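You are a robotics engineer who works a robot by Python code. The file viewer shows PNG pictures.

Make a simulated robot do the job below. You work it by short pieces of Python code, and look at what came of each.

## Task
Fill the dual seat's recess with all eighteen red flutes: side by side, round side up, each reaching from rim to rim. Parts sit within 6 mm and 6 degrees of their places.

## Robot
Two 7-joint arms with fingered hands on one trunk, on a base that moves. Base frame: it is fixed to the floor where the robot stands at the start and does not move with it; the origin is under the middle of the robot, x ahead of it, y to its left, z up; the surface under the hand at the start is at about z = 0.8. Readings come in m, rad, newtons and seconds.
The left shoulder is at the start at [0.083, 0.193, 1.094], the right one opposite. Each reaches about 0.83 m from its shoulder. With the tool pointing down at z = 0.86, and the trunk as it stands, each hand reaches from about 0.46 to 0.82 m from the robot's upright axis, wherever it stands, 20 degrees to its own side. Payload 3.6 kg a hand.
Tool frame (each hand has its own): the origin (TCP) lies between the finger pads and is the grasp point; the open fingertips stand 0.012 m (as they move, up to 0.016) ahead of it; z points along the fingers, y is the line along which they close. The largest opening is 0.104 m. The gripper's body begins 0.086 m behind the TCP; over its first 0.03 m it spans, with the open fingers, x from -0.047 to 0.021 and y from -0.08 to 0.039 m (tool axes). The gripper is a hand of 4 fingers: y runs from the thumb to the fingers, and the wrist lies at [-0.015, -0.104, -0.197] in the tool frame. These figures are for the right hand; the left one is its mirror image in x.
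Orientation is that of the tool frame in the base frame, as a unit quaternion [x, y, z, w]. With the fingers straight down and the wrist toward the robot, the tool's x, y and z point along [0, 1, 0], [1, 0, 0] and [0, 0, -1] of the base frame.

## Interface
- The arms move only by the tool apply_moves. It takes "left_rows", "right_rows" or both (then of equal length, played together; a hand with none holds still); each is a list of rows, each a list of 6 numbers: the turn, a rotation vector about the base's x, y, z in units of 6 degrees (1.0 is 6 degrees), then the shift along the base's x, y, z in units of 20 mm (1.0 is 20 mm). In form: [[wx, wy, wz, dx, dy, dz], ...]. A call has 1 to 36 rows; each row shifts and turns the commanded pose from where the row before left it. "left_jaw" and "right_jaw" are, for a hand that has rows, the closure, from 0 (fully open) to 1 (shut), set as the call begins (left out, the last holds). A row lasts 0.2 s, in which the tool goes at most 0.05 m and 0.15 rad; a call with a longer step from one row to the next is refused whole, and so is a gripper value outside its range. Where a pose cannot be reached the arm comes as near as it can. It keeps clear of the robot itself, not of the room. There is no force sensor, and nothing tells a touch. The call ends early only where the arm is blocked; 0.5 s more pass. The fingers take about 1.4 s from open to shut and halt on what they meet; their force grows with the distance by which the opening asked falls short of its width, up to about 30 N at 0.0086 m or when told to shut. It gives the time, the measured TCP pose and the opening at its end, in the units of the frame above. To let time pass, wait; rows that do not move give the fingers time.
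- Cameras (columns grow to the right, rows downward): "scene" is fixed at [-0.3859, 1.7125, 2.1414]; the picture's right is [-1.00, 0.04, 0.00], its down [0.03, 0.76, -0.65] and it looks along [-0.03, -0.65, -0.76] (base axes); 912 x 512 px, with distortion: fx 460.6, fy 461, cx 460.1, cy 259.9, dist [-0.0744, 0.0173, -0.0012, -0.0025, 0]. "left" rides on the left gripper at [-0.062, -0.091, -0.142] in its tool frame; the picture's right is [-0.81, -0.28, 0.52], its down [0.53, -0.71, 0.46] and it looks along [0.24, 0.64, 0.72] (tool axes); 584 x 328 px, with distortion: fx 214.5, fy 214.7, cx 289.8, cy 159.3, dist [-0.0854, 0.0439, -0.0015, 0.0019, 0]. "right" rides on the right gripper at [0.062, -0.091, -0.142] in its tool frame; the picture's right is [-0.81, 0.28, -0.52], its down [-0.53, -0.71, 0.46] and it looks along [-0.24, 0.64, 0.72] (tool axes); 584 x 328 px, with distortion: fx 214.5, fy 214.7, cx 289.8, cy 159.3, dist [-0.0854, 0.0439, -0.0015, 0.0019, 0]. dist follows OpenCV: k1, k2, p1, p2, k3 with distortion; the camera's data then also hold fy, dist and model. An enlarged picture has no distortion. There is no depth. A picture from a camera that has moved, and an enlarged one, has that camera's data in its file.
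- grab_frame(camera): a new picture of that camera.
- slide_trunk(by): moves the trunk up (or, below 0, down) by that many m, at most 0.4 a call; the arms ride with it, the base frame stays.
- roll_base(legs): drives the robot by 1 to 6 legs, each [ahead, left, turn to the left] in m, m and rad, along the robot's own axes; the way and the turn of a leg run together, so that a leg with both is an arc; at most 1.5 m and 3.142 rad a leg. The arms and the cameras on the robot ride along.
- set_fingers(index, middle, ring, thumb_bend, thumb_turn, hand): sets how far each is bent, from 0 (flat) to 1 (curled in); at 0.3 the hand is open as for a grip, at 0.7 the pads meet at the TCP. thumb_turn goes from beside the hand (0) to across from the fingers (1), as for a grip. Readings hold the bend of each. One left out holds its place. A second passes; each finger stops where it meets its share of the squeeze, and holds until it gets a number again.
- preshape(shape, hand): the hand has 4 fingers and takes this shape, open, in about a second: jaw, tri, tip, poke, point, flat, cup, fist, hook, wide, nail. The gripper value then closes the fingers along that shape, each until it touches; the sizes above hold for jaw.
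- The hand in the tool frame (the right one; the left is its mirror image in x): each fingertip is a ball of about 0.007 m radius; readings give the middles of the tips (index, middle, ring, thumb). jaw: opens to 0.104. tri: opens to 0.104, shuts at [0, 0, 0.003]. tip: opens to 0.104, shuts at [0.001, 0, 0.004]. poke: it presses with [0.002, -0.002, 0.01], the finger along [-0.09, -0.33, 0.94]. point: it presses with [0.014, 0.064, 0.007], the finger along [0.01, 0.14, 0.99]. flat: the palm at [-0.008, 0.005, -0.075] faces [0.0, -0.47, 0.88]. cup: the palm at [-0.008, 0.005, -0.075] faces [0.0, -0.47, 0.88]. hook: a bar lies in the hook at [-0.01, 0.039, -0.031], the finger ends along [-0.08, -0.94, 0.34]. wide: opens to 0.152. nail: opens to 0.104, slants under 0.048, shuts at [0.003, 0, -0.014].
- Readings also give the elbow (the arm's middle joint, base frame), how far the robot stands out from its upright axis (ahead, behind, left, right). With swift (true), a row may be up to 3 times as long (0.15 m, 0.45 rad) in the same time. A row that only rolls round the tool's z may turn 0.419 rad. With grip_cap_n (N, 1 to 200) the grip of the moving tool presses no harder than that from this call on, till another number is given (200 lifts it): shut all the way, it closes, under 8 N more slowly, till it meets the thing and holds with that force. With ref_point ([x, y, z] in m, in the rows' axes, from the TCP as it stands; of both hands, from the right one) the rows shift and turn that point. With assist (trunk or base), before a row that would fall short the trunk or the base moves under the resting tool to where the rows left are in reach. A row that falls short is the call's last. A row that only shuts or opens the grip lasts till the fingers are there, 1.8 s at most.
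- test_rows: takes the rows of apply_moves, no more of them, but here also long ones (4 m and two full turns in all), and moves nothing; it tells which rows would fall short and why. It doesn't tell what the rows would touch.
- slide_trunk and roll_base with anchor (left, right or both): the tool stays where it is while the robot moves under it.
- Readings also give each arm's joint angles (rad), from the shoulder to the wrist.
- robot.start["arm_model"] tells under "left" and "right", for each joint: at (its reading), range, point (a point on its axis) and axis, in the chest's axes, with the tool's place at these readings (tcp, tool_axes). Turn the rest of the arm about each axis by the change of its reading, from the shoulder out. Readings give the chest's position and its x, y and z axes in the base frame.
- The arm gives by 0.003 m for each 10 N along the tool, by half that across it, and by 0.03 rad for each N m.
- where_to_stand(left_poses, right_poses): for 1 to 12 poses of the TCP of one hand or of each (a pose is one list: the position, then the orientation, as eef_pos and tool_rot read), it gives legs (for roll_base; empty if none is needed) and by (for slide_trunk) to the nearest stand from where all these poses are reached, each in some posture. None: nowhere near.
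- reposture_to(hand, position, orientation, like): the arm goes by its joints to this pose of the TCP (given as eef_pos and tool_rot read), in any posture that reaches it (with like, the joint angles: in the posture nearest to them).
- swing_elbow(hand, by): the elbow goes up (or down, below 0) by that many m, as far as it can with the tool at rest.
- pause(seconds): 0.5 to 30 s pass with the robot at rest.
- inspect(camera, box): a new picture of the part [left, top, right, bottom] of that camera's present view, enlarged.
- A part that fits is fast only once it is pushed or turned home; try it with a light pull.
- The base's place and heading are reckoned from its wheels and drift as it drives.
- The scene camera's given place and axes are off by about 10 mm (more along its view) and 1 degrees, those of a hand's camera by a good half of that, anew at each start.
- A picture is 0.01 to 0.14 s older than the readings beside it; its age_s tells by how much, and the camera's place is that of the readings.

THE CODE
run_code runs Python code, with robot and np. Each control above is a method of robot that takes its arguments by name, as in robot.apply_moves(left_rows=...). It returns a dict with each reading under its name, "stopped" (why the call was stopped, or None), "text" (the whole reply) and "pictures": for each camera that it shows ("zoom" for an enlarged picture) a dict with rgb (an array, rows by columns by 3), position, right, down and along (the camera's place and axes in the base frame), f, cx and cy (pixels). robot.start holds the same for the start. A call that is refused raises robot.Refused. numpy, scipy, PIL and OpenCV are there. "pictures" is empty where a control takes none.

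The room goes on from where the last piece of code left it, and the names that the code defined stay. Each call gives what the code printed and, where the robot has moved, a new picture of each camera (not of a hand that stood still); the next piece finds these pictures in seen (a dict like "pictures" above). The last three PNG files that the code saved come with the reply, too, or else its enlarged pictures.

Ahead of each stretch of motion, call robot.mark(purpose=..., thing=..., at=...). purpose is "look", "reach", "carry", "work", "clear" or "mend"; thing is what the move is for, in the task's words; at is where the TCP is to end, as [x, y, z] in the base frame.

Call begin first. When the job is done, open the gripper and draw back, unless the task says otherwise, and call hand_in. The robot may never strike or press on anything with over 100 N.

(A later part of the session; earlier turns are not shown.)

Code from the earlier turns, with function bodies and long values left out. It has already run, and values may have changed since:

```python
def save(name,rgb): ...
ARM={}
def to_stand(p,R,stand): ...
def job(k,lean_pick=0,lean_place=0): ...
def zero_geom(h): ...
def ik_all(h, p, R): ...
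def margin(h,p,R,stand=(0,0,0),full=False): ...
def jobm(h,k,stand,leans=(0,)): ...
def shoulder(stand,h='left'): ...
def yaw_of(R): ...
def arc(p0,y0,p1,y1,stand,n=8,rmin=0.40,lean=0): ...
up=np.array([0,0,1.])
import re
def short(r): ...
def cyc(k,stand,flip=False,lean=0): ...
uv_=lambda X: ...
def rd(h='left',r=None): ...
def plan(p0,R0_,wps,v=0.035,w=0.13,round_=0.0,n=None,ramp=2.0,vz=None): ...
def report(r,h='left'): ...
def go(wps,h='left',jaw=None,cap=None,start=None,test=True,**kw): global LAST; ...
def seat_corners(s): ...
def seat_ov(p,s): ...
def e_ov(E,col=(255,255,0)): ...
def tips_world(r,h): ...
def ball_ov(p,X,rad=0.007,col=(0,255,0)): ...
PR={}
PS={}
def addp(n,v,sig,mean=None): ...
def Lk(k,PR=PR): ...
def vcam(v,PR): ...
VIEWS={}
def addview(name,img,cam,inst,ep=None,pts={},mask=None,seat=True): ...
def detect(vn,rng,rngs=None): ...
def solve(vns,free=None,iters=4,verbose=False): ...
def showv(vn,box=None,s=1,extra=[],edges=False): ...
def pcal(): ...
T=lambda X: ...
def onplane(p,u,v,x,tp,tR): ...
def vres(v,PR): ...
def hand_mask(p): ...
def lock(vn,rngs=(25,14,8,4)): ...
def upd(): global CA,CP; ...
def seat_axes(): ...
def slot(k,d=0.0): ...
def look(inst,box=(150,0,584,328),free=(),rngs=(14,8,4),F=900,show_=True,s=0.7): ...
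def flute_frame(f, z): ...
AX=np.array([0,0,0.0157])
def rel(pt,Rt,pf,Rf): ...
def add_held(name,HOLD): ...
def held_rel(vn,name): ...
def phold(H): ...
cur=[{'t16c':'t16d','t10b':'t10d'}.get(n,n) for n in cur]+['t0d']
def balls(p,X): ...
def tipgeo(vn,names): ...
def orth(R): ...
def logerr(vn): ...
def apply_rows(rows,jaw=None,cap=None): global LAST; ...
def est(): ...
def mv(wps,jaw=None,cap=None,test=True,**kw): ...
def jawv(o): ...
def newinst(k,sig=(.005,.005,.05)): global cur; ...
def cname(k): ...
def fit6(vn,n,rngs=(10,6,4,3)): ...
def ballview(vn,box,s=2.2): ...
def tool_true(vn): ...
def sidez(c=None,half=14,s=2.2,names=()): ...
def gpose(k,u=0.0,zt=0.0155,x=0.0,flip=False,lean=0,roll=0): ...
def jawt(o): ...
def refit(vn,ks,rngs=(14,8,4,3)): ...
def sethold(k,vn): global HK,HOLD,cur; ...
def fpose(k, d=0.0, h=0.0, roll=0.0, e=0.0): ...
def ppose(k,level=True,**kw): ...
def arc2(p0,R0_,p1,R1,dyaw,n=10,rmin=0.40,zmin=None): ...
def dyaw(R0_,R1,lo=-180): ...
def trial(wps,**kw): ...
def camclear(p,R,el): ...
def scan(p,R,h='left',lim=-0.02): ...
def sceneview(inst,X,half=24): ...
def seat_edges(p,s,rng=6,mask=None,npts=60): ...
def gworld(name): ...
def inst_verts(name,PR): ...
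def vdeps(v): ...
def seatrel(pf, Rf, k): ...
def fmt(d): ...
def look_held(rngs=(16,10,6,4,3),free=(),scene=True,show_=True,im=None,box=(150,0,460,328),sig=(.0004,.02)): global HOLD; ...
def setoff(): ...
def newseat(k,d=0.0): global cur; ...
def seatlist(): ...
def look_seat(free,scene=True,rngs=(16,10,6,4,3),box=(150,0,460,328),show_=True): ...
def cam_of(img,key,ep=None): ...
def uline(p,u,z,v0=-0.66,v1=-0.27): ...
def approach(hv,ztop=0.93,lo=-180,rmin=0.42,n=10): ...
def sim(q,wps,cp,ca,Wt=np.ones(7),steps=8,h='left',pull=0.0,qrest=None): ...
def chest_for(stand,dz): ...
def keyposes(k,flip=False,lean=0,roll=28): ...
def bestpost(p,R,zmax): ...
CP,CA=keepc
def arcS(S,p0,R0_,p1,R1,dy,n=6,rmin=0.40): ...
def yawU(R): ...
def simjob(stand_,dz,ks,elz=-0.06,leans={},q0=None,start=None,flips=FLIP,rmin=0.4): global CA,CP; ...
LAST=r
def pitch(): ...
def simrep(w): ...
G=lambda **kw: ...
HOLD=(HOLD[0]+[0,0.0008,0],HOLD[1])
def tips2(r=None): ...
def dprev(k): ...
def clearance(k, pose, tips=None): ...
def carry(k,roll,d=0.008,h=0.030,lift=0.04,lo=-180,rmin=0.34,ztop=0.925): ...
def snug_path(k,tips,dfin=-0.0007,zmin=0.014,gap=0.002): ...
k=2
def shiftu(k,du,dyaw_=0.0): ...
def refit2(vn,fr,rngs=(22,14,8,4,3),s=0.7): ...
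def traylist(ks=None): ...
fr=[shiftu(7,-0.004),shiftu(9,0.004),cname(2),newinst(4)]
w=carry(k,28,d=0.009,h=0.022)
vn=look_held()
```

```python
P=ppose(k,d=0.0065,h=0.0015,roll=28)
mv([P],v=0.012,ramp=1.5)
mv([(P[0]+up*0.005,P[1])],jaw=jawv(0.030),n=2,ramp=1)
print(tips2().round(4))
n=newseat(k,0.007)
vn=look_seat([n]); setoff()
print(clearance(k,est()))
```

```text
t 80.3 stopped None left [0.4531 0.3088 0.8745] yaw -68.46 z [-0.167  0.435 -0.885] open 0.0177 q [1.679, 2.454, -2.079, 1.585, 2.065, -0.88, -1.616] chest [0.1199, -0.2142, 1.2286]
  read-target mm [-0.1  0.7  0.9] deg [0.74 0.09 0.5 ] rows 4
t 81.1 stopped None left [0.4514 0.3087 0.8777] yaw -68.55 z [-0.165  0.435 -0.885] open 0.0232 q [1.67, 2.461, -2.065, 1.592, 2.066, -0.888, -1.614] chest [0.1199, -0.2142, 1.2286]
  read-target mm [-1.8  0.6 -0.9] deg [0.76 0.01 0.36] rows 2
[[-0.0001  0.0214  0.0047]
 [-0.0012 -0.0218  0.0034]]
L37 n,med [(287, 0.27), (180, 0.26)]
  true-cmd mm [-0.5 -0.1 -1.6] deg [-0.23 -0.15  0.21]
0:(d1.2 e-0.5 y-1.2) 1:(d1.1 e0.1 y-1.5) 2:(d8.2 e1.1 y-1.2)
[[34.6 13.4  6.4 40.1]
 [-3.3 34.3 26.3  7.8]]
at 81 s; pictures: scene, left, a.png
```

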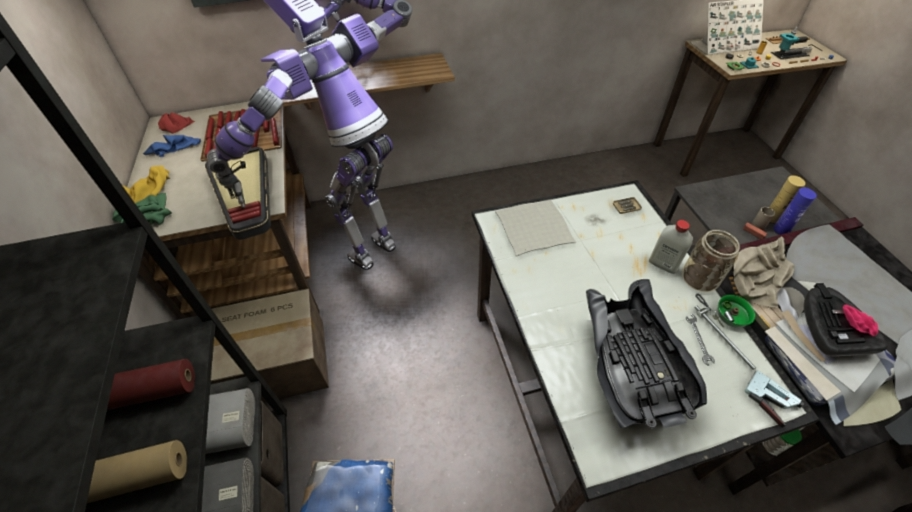

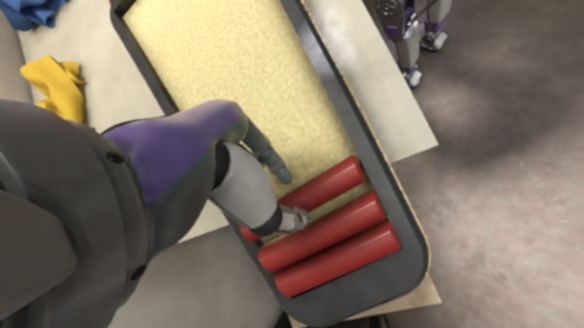

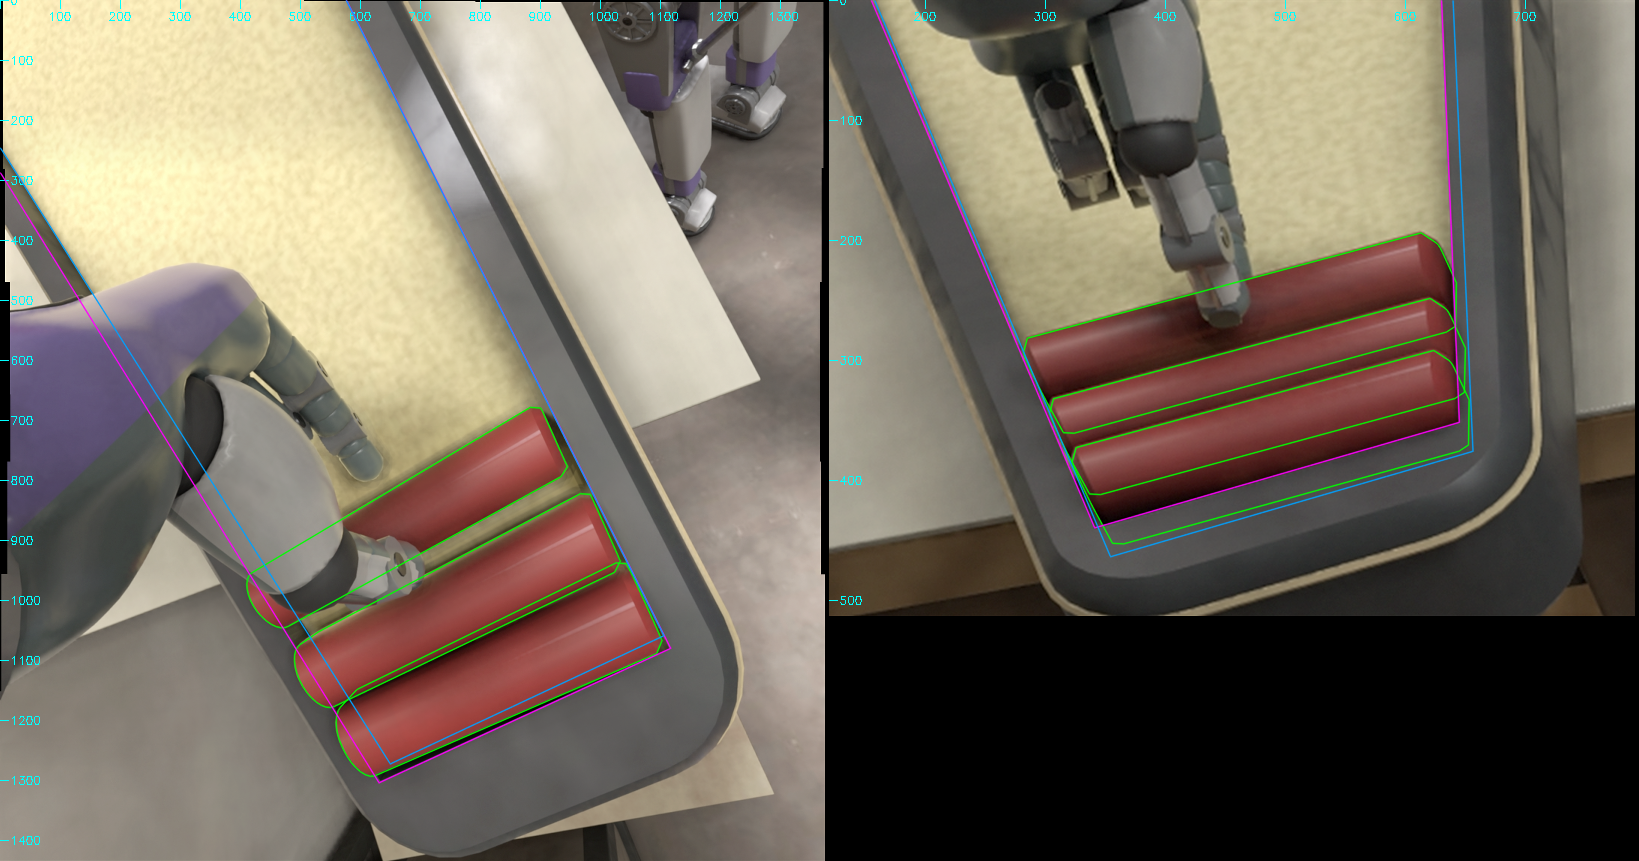

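```python
g=robot.grab_frame(camera='left'); print([a for a in g.keys()])
T=np.array(g['left_fingertips'])[[0,3]] if 'left_fingertips' in g else np.array([[0,0.0226,0.0036],[0,-0.0235,0.0026]])
print(T)
robot.mark(purpose='work',thing='red flute 3 of 18',at=slot(k).round(3).tolist())
w=snug_path(k,T,dfin=-0.002)
mv(w,v=0.005,ramp=1)
fr=[newinst(2),newinst(1),newinst(0)]
f=PR[fr[0]].copy(); f[:2]=slot(2,0.0)[:2]; addp(fr[0],f,(.004,.004,.05))
vn=look_seat(fr[::-1]); setoff()
print(clearance(k,est()))
```

```text
['stopped', 'text', 'taken', 'pictures']
[[ 0.      0.0226  0.0036]
 [ 0.     -0.0235  0.0026]]
snug shift 18.8 dz 2.8 [[17.4, 16.6, 9.6, 22.9], [-23.1, 38.6, 30.6, 2.0]]
t 82.6 stopped None left [0.4439 0.326  0.8811] yaw -68.46 z [-0.167  0.435 -0.885] open 0.0294 q [1.696, 2.473, -2.068, 1.525, 2.084, -0.932, -1.681] chest [0.1199, -0.2142, 1.2286]
  read-target mm [-2.4  1.1  0.1] deg [0.47 0.28 0.24] rows 5
L39 n,med [(190, 0.2), (162, 0.19)]
  true-cmd mm [ 0.2  0.6 -1.4] deg [-0.22 -0.25  0.28]
0:(d-0.8 e-0.4 y-0.7) 1:(d-1.4 e0.0 y-0.6) 2:(d-2.3 e0.7 y-0.4)
[[ 18.5  14.8   7.8  26.6]
 [-24.6  38.5  30.5   2.1]]
at 83 s; pictures: scene, left, a.png
```

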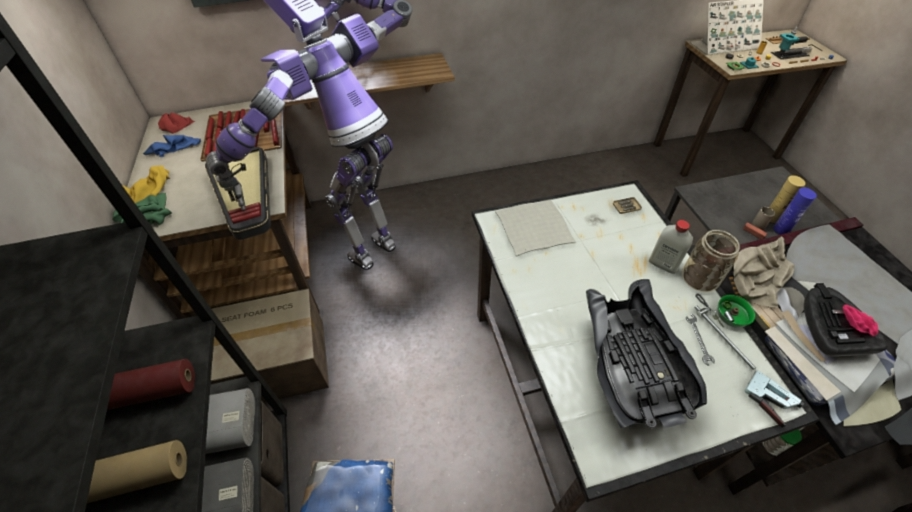

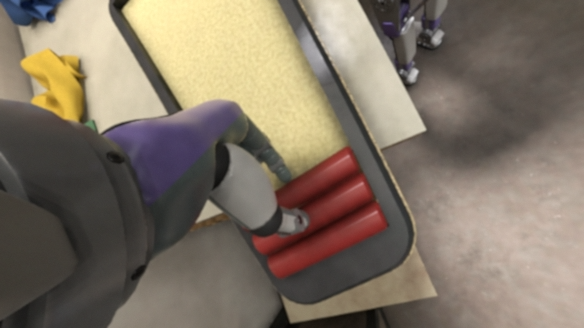

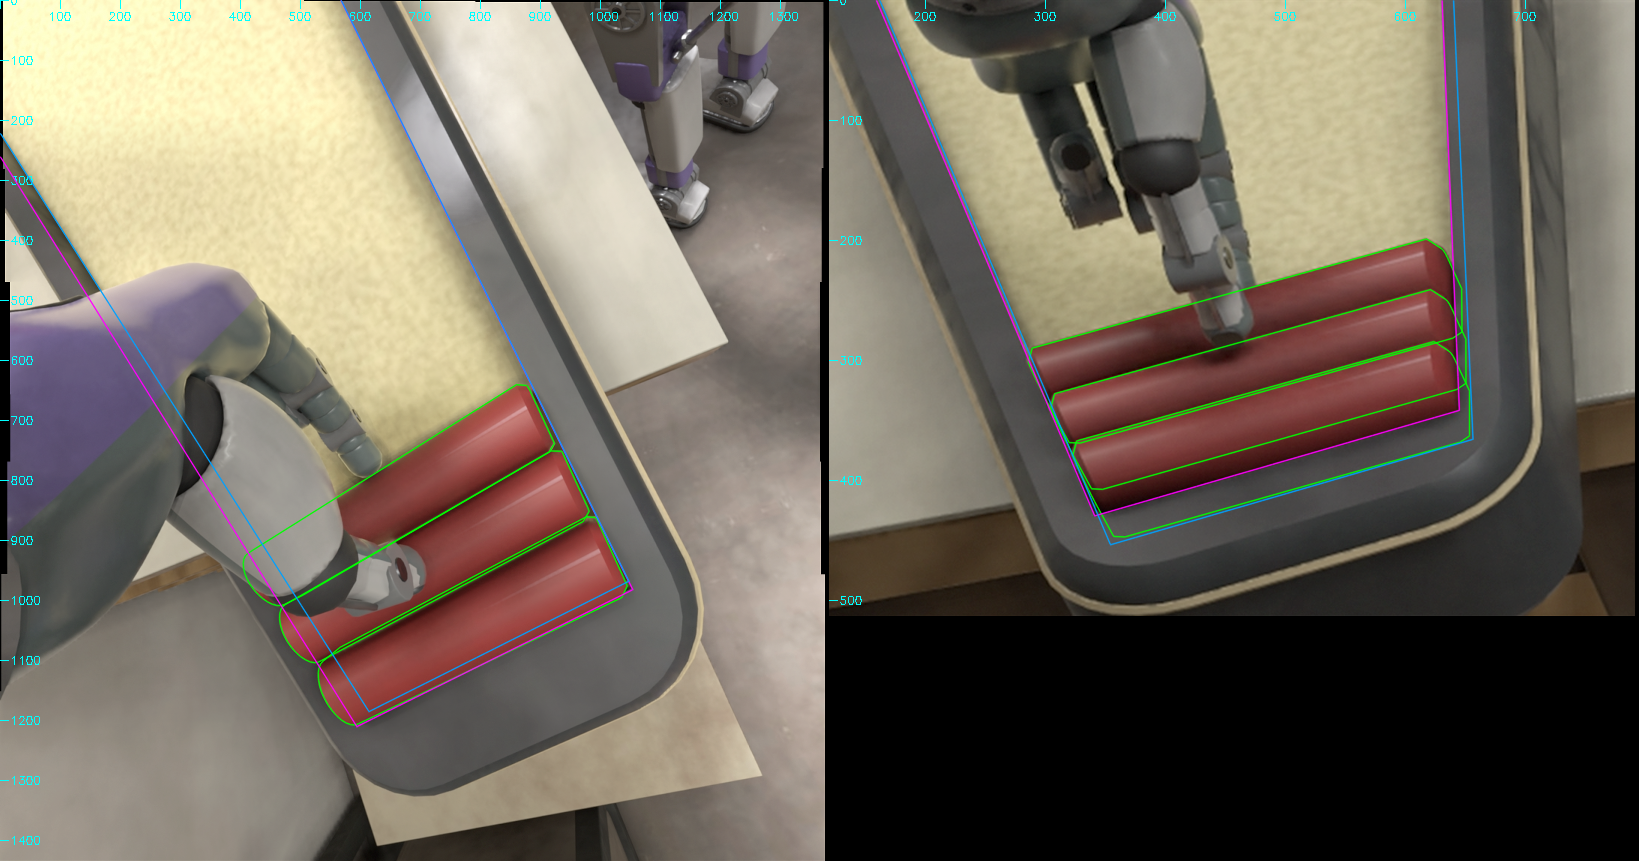

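```python
def liftoff(back=0.003,z=0.915):
    p,R=est(); a,b=seat_axes(); return [(p-a*back+up*0.003,R),(np.r_[(p-a*back*2)[:2],z],R)]
def approach_from(p,R,hv,ztop=0.925,lo=-180,rmin=0.34,n=10):
    top=(np.r_[hv[0][:2],max(ztop,hv[0][2]+0.015)],hv[1])
    return arc2(p,R,*top,dyaw(R,hv[1],lo),rmin=rmin,n=n)+[hv]
def carry_from(p,R,k,roll,d=0.008,h=0.022,lo=-180,rmin=0.34,ztop=0.925):
    hv=ppose(k,d=d,h=h,roll=roll); top=(np.r_[hv[0][:2],ztop],hv[1]); p1=np.r_[p[:2],max(p[2]+0.01,ztop)]
    return [(p1,R)]+arc2(p1,R,*top,dyaw(R,hv[1],lo),rmin=rmin)+[hv]
def cyc(k,lean=0,flip=False,groll=0,roll=28,lo1=-180,lo2=-180,rmin1=0.34,rmin2=0.34):
    global HOLD
    keep=HOLD
    lf=liftoff(); g=gpose(k,flip=flip,lean=lean,roll=groll)
    w1=lf+approach_from(*lf[-1],gpose(k,zt=0.042,flip=flip,lean=lean,roll=groll),lo=lo1,rmin=rmin1)+[g]
    pf,Rf=flute_frame(PR[cname(k)],PR['ztray'][0]); HOLD=rel(*g,pf+AX,Rf)
    P=ppose(k,d=0.007,h=0.002,roll=roll); a,b=seat_axes()
    w2=carry_from(*g,k,roll,lo=lo2,rmin=rmin2)+[P,(P[0]+a*0.019+up*0.007,P[1])]
    HOLD=keep
    o=sim(LAST['left_joint angles'],w1+w2,CP,CA); n1=len(w1)
    for nm,oo in (('reach',o[:n1]),('carry',o[n1:])):
        print(k,lean,nm,'err %.3f minmargin %.2f cam %.3f elz %.2f | end m %.2f cam %.3f'%(max(x['err'] for x in oo),min(x['m'] for x in oo),min(x['cam'] for x in oo),min(x['el'][2] for x in oo),oo[-1]['m'],oo[-1]['cam']),oo[-1]['q'].round(2))
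    return w1,w2
for lean in (0,-8,-15,8):
    w1,w2=cyc(3,lean=lean)
    rows=plan(*est(),w1+w2,n=36)
    print(robot.test_rows(left_rows=rows)['text'].split('\n')[0][:300])
print(ARM['left']['rng'])
```

```text
3 0 reach err 0.000 minmargin 0.06 cam 0.082 elz 1.11 | end m 0.80 cam 0.092 [ 1.04  1.15 -0.97  1.59  0.54 -1.21  1.55]
3 0 carry err 0.000 minmargin 0.00 cam 0.092 elz 1.15 | end m 0.03 cam 0.092 [ 1.32  1.97 -2.07  1.95  0.98 -1.56  2.97]
every row is in reach
3 -8 reach err 0.000 minmargin 0.06 cam 0.082 elz 1.12 | end m 0.88 cam 0.092 [ 0.95  1.22 -0.94  1.64  0.54 -1.05  1.66]
3 -8 carry err 0.000 minmargin 0.00 cam 0.092 elz 1.16 | end m 0.04 cam 0.092 [ 1.73  2.13 -2.32  2.03  0.69 -1.73  2.96]
every row is in reach
3 -15 reach err 0.000 minmargin 0.06 cam 0.082 elz 1.13 | end m 0.85 cam 0.092 [ 0.91  1.28 -0.96  1.66  0.52 -0.89  1.79]
3 -15 carry err 0.000 minmargin 0.00 cam 0.092 elz 1.18 | end m 0.04 cam 0.092 [ 1.87  2.24 -2.42  2.08  0.47 -1.79  2.96]
every row is in reach
3 8 reach err 0.000 minmargin 0.06 cam 0.082 elz 1.10 | end m 0.66 cam 0.092 [ 1.12  1.08 -1.02  1.53  0.53 -1.35  1.46]
3 8 carry err 0.000 minmargin 0.10 cam 0.092 elz 1.14 | end m 0.13 cam 0.092 [ 0.85  1.89 -1.72  1.85  1.24 -1.41  2.88]
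every row is in reach
[[-1.15192  2.96706]
 [-0.40143  2.56563]
 [-2.56563  2.56563]
 [ 0.03491  2.51327]
 [-2.86234  2.86234]
 [-2.00713  2.00713]
 [-3.00197  3.00197]]
at 83 s; pictures: scene
```

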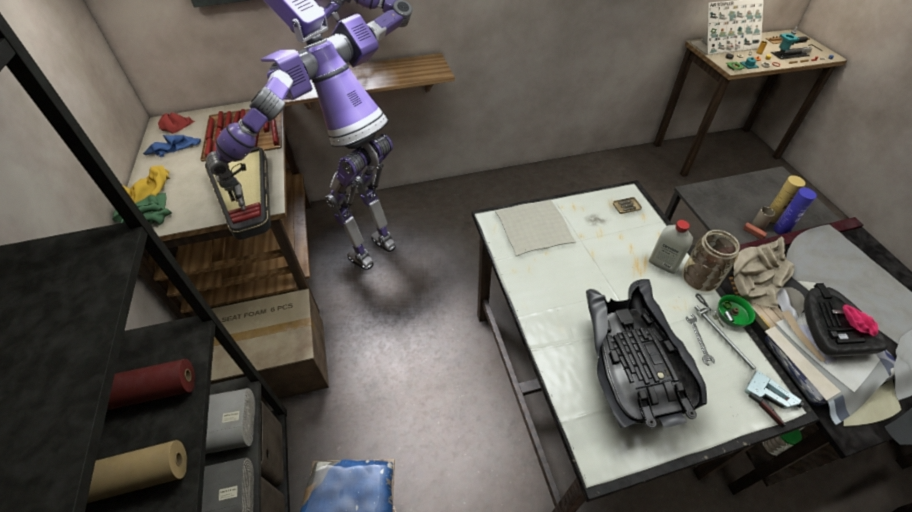

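```python
k=3
def reach(k,u=0.0,zt=0.042,flip=False,lean=0,roll=0,lo=-180,rmin=0.34,jaw=None,x=0.0,ks=()):
    global vn
    lf=liftoff(); hv=gpose(k,u=u,zt=zt,flip=flip,lean=lean,roll=roll,x=x)
    w=lf+approach_from(*lf[-1],hv,lo=lo,rmin=rmin); simrep(w)
    robot.mark(purpose='reach',thing='red flute %d of 18'%(k+1),at=gpose(k,flip=flip,lean=lean,roll=roll,x=x)[0].round(3).tolist())
    mv(w,v=[0.008,0.025]+[0.045]*10+[0.025],round_=0.6,jaw=jaw)
    vn=look(cur,box=(150,0,460,328),free=[newinst(a,(.002,.002,.02)) for a in ks]); logerr(vn); setoff()
    tipgeo2(vn,ks or [k]); print(tips2().round(4).tolist())
def tipgeo2(vn,ks):
    tp,tR=tool_true(vn); X=np.array(VIEWS[vn]['img']['rd']['left_fingertips'])[[0,3]]@tR.T+tp
    for a in ks:
        n=cname(a); f=PR[n]; pf,Rf=flute_frame(f,PR['ztray'][0] if n[0]=='t' else PR['seat'][3]-PR['seat'][4]); Y=(X-pf-[0,0,PR['shape'][1]])@Rf*1000
        print('  ',n,'index/thumb (across,along,up)',Y.round(1).tolist())
reach(3,u=0.004,ks=(14,3))
```

```text
sim: err 0.000 minmargin 0.06 cam 0.082 elz 1.12 | end m 0.75 cam 0.092 [ 1.07  1.18 -0.95  1.63  0.58 -1.25  1.52]
t 87.3 stopped None left [ 0.7746 -0.1821  0.8522] yaw 11.28 z [-0.008 -0.004 -1.   ] open 0.0322 q [1.045, 1.194, -0.918, 1.649, 0.593, -1.257, 1.501] chest [0.1218, -0.2156, 1.2255]
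  read-target mm [-2.8  0.3  0.4] deg [-0.21  0.47 -0.36] rows 21
L41 n 453 med 0.27 true-read mm [ 0.9  0.6 -0.2] deg [ 0.16 -0.18 -0.06] sd [0.3 0.2 0.1]
  true-cmd mm [-1.7  1.5 -1.2] deg [ 0.02 -0.   -0.1 ]
   t14_111 index/thumb (across,along,up) [[63.3, 46.8, 25.1], [15.7, 45.9, 26.3]]
   t3_112 index/thumb (across,along,up) [[26.6, 2.5, 25.1], [-21.0, 1.6, 26.3]]
[[0.0008, 0.0231, 0.0038], [-0.0004, -0.0245, 0.0028]]
at 87 s; pictures: scene, left, a.png
```

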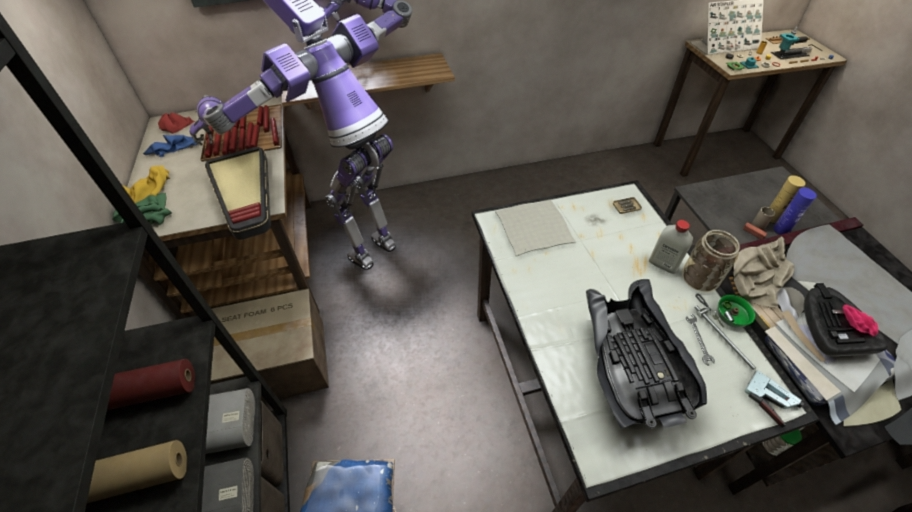

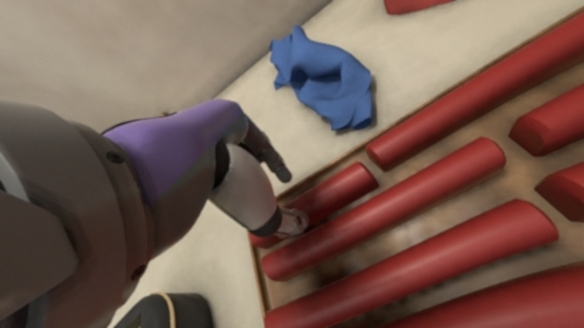

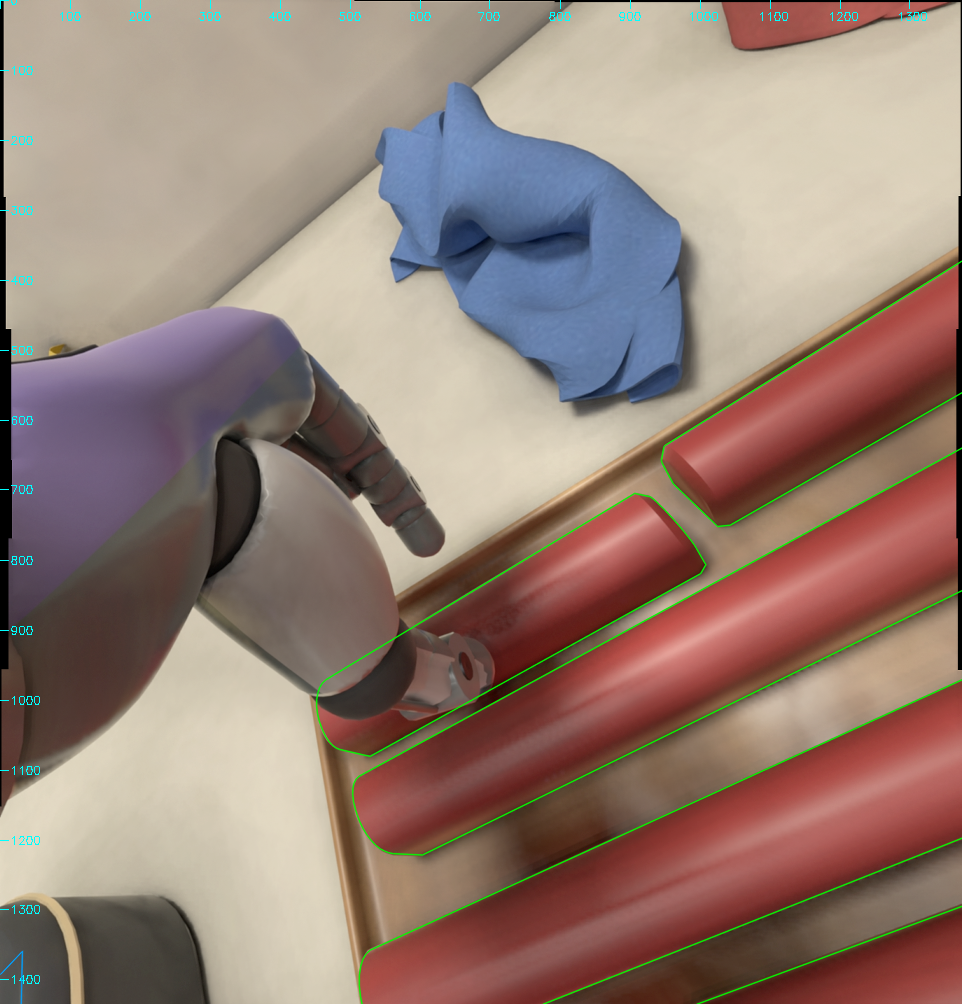

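```python
def grip(k,path,jaw=0.027,moved=(),v=0.008,**kw):
    global vn
    mv([gpose(k,u=u/1000,zt=z/1000,**kw) for u,z in path],jaw=None if jaw is None else jawv(jaw),v=v,ramp=1)
    print(tips2().round(4).tolist())
    apply_rows([[0]*6],jaw=1.0,cap=6)
    print(tips2().round(4).tolist())
    fr=[shiftu(a,du/1000,dy) for a,du,dy in moved]+[newinst(k)]
    vn=look(cur,box=(150,0,460,328),free=fr,rngs=(22,14,8,4)); logerr(vn); setoff()
    tipgeo2(vn,[m[0] for m in moved]+[k]); traylist([m[0] for m in moved]+[k])
grip(3,[(3.3,28),(-5,27),(-1,21),(0,16)],moved=[(14,-6,2)],v=[0.008,0.005,0.005,0.005])
```

```text
t 89.0 stopped None left [ 0.773  -0.1846  0.8264] yaw 11.70 z [-0.003 -0.003 -1.   ] open 0.0313 q [1.014, 1.152, -0.929, 1.607, 0.539, -1.225, 1.539] chest [0.1218, -0.2155, 1.2255]
  read-target mm [-0.5 -1.4  0.6] deg [-0.18  0.14  0.05] rows 7
[[-0.0013, 0.0207, 0.0037], [-0.0003, -0.0224, 0.0016]]
t 89.9 stopped None left [ 0.773  -0.1846  0.8267] yaw 11.70 z [-0.003 -0.003 -1.   ] open 0.0236 q [1.014, 1.152, -0.929, 1.609, 0.539, -1.225, 1.539] chest [0.1217, -0.2155, 1.2255]
[[0.0003, 0.0166, 0.0038], [0.0006, -0.0184, 0.0027]]
L42 n 492 med 0.24 true-read mm [0.9 0.7 1. ] deg [-0.12 -0.42 -0.05] sd [0.2 0.2 0.1]
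  true-cmd mm [-1.3  0.7  0.7] deg [-0.28 -0.28 -0.11]
   t14_114 index/thumb (across,along,up) [[62.7, 41.2, 0.9], [27.8, 43.1, 1.8]]
   t3_115 index/thumb (across,along,up) [[18.1, -0.3, 0.9], [-16.9, 0.2, 1.8]]
3:(0.7189,-0.3368,11.9) 14:(0.6762,-0.3811,14.3)
at 90 s; pictures: scene, left, a.png
```

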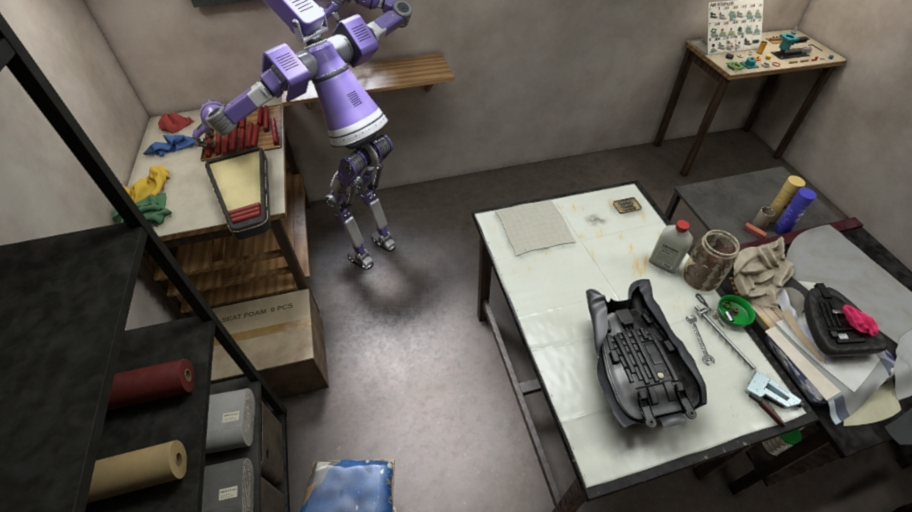

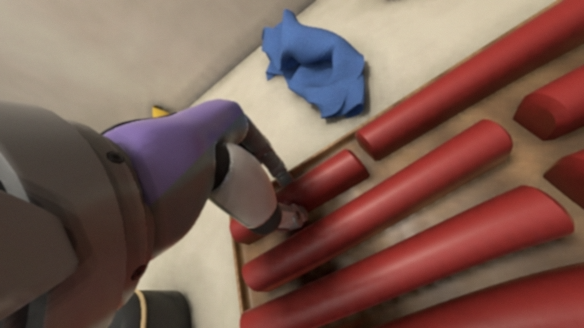

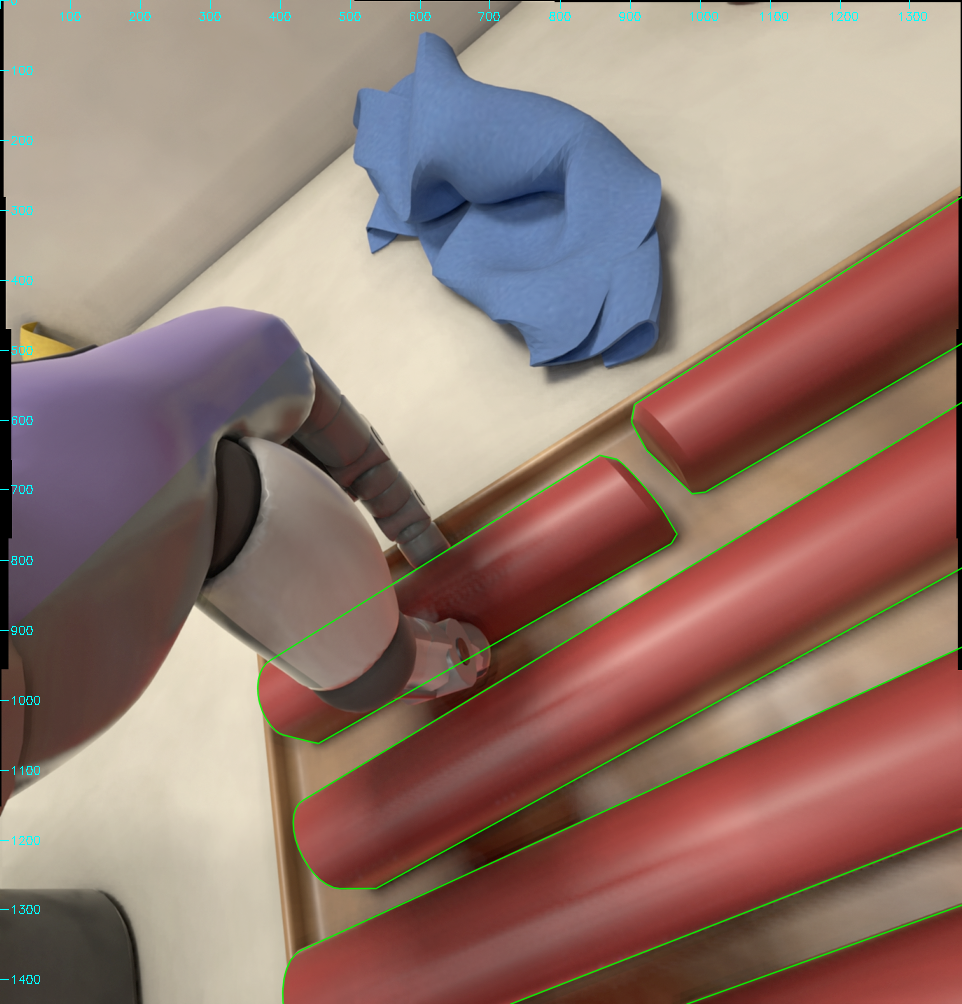

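```python
def bring(k,roll=28,d=0.009,h=0.022,lo=-180,rmin=0.34,dl=0.0065,hl=0.0015,sh=True):
    global vn
    if sh: sethold(k,vn)
    w=carry(k,roll,d=d,h=h,lo=lo,rmin=rmin); simrep(w)
    robot.mark(purpose='carry',thing='red flute %d of 18'%(k+1),at=ppose(k,d=dl,h=hl,roll=roll)[0].round(3).tolist())
    mv(w,v=[0.025]+[0.045]*10+[0.02],round_=0.7)
    vn=look_held(); setoff()
    print(clearance(k,ppose(k,d=dl,h=hl,roll=roll)))
bring(3)
```

```text
hold axis centre mm [ 0.5 -1.5  5.2] across [0.005 1.    0.004] along [ 1.    -0.005 -0.006] up [-0.006  0.004 -1.   ]
sim: err 0.000 minmargin 0.00 cam 0.092 elz 1.14 | end m 0.00 cam 0.092 [ 1.17  1.98 -1.9   2.02  1.04 -1.59  3.  ]
t 94.8 stopped None left [0.4641 0.2808 0.8972] yaw 111.44 z [-0.173  0.432 -0.885] open 0.0215 q [1.096, 1.963, -1.848, 2.005, 1.066, -1.552, 3.005] chest [0.1204, -0.2147, 1.2279]
  read-target mm [ 1.1 -1.2 -0.6] deg [-0.59  0.11  0.19] rows 22
L43 n,med [(185, 0.21), (243, 0.21)] sd [0.4 0.2 0.2]
  true-cmd mm [-1.1  2.4  0.7] deg [-0.61 -0.06  0.23]
hold axis centre mm [ 0.5 -1.8  5. ] across [ 0.001  1.    -0.026] along [ 1.    -0.001 -0.006] up [-0.006 -0.026 -1.   ]
  in seat: d=7.6 h=22.0 e=0.6 roll=28.9 pitch=-0.5 yaw=0.3
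[[-0.7 30.4 23.4 11.6]
 [30.6 15.9  7.9 38.5]]
at 95 s; pictures: scene, left, a.png
```

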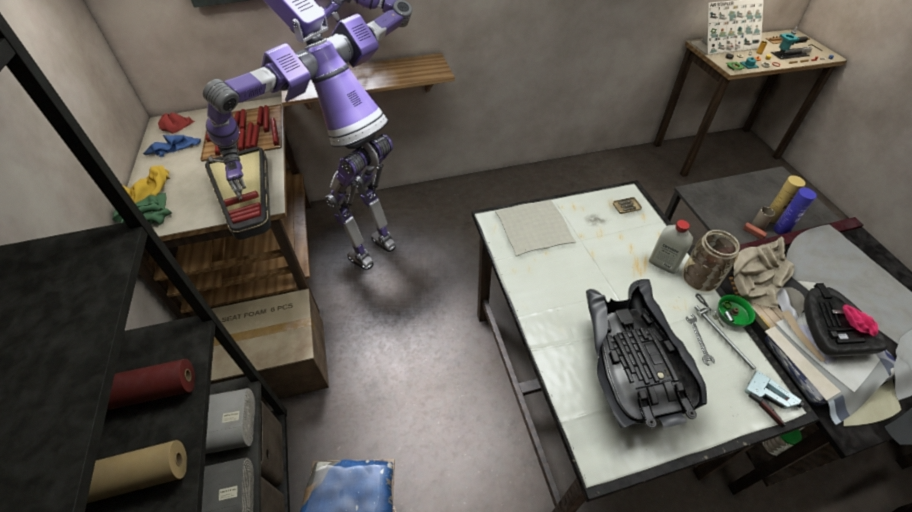

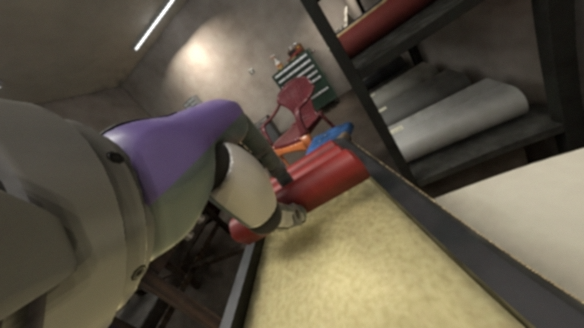

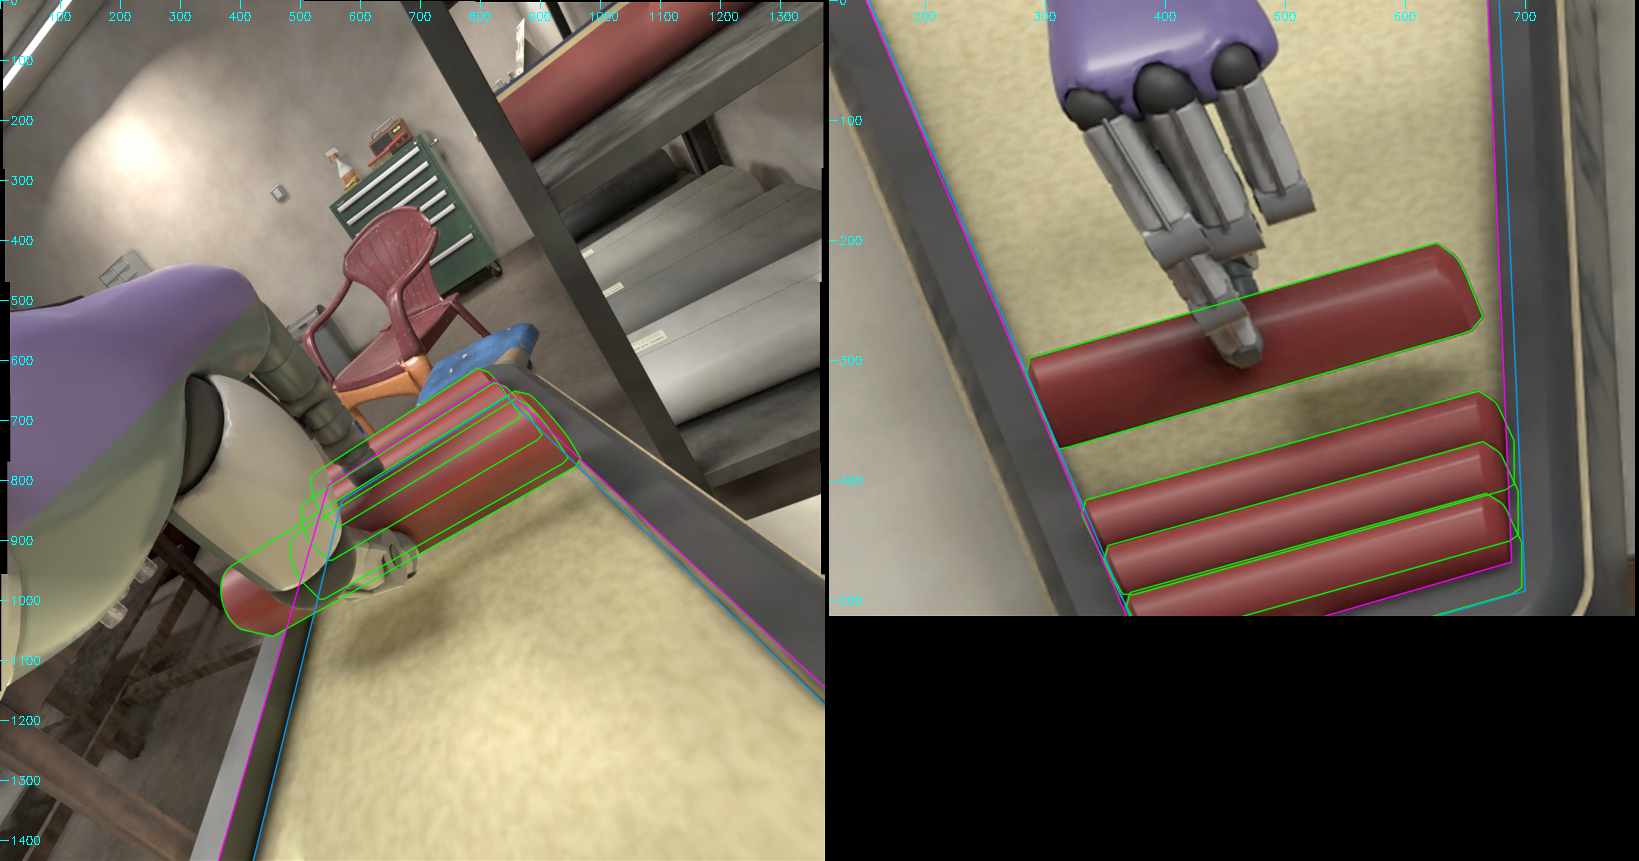

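```python
def lay(k,d=0.0065,h=0.0015,roll=28,rise=0.005,op=0.030,e=0.0):
    global vn
    P=ppose(k,d=d,h=h,roll=roll,e=e)
    mv([P],v=0.012,ramp=1.5)
    mv([(P[0]+up*rise,P[1])],jaw=jawv(op),n=2,ramp=1)
    n=newseat(k,d+0.001)
    vn=look_seat([n]); setoff()
    print(clearance(k,est(),TOP).tolist())
TOP=np.array([[0,0.0229,0.0038],[0,-0.0240,0.0027]])
lay(3,d=0.0045,rise=0.004)
```

```text
t 96.0 stopped None left [0.4595 0.2837 0.8768] yaw 111.18 z [-0.159  0.427 -0.89 ] open 0.0215 q [1.283, 1.941, -2.023, 1.976, 1.002, -1.562, 3.014] chest [0.1218, -0.2166, 1.227]
  read-target mm [-1.7 -2.9 -0.5] deg [ 0.56  0.15 -0.53] rows 4
t 96.8 stopped None left [0.4592 0.2827 0.8799] yaw 111.28 z [-0.161  0.427 -0.89 ] open 0.0246 q [1.316, 1.957, -2.039, 1.983, 0.995, -1.583, 3.0] chest [0.1199, -0.2146, 1.2289]
  read-target mm [-2.  -3.9 -1.4] deg [ 0.54  0.23 -0.39] rows 2
L45 n,med [(219, 0.25), (208, 0.23)]
  true-cmd mm [-1.7 -0.5  0.1] deg [-0.35  0.01  0.07]
0:(d-0.8 e-0.4 y-0.7) 1:(d-1.4 e0.0 y-0.6) 2:(d-2.3 e0.7 y-0.4) 3:(d9.8 e-1.3 y-1.5)
[[-5.7, 36.8, 29.8, 11.1], [36.7, 16.6, 8.6, 44.6]]
at 97 s; pictures: scene, left, a.png
```

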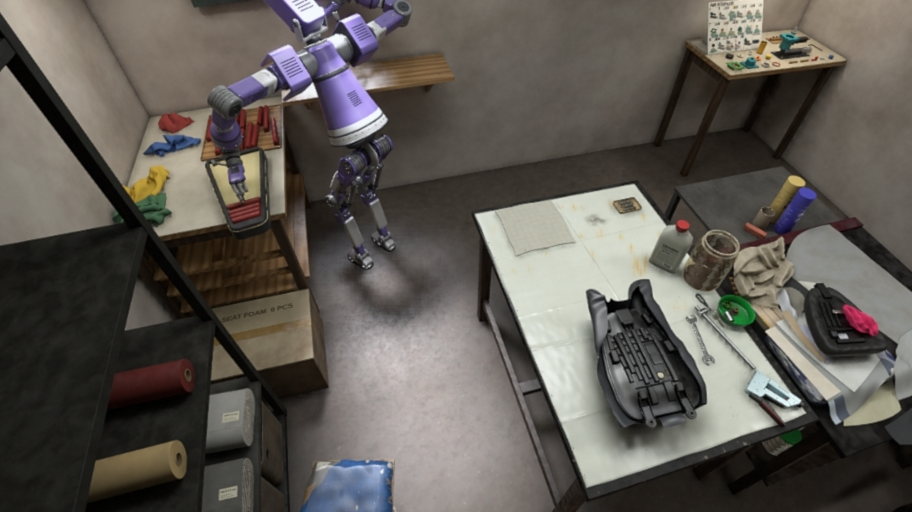

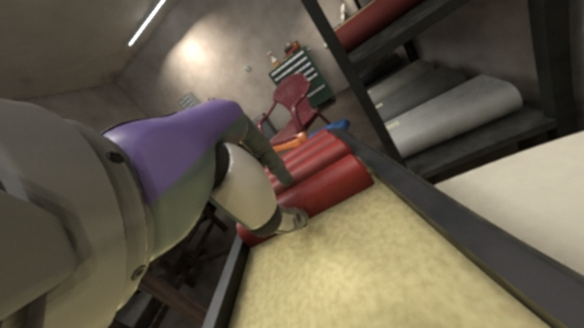

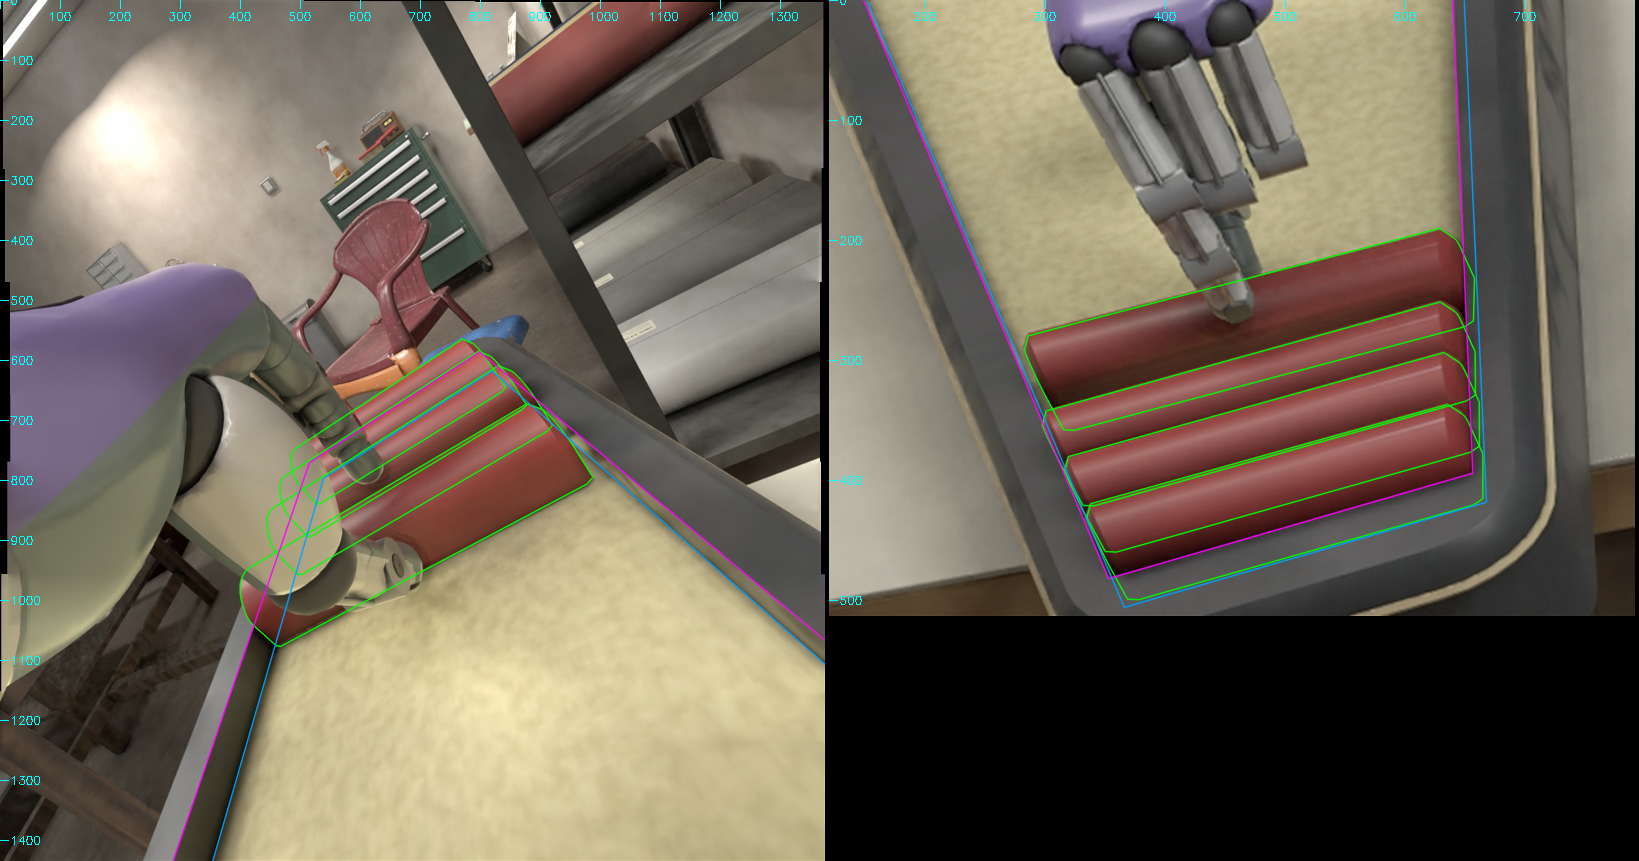

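```python
def snug(k,dfin=-0.001,tips=None,**kw):
    global vn
    robot.mark(purpose='work',thing='red flute %d of 18'%(k+1),at=slot(k).round(3).tolist())
    w=snug_path(k,TOP if tips is None else tips,dfin=dfin,**kw)
    mv(w,v=0.005,ramp=1)
    fr=[newinst(a,(.002,.002,.02)) for a in range(max(0,k-2),k+1)]
    f=PR[fr[-1]].copy(); f[:2]=slot(k,dfin)[:2]; f[2]=PR['seat'][2]; addp(fr[-1],f,(.004,.004,.05))
    vn=look_seat(fr); setoff()
    print(clearance(k,est()).tolist())
snug(3)
```

```text
snug shift 17.3 dz 0.5 [[-23.0, 37.3, 30.3, 2.3], [19.4, 17.1, 9.1, 27.3]]
t 98.2 stopped None left [0.4534 0.301  0.8803] yaw 111.28 z [-0.161  0.427 -0.89 ] open 0.0303 q [1.299, 1.979, -2.063, 1.962, 0.972, -1.529, 2.981] chest [0.1198, -0.2144, 1.2289]
  read-target mm [-1.4  1.  -0.9] deg [ 0.29  0.17 -0.24] rows 5
L47 n,med [(230, 0.38), (200, 0.2)]
  true-cmd mm [-3.   1.4  0. ] deg [-0.42 -0.07 -0.01]
0:(d-0.8 e-0.4 y-0.7) 1:(d-1.2 e0.3 y-0.1) 2:(d-1.9 e0.7 y0.1) 3:(d-3.0 e-0.4 y0.8)
[[-24.9, 36.0, 29.0, 0.6], [16.1, 16.9, 8.9, 23.6]]
at 98 s; pictures: scene, left, a.png
```

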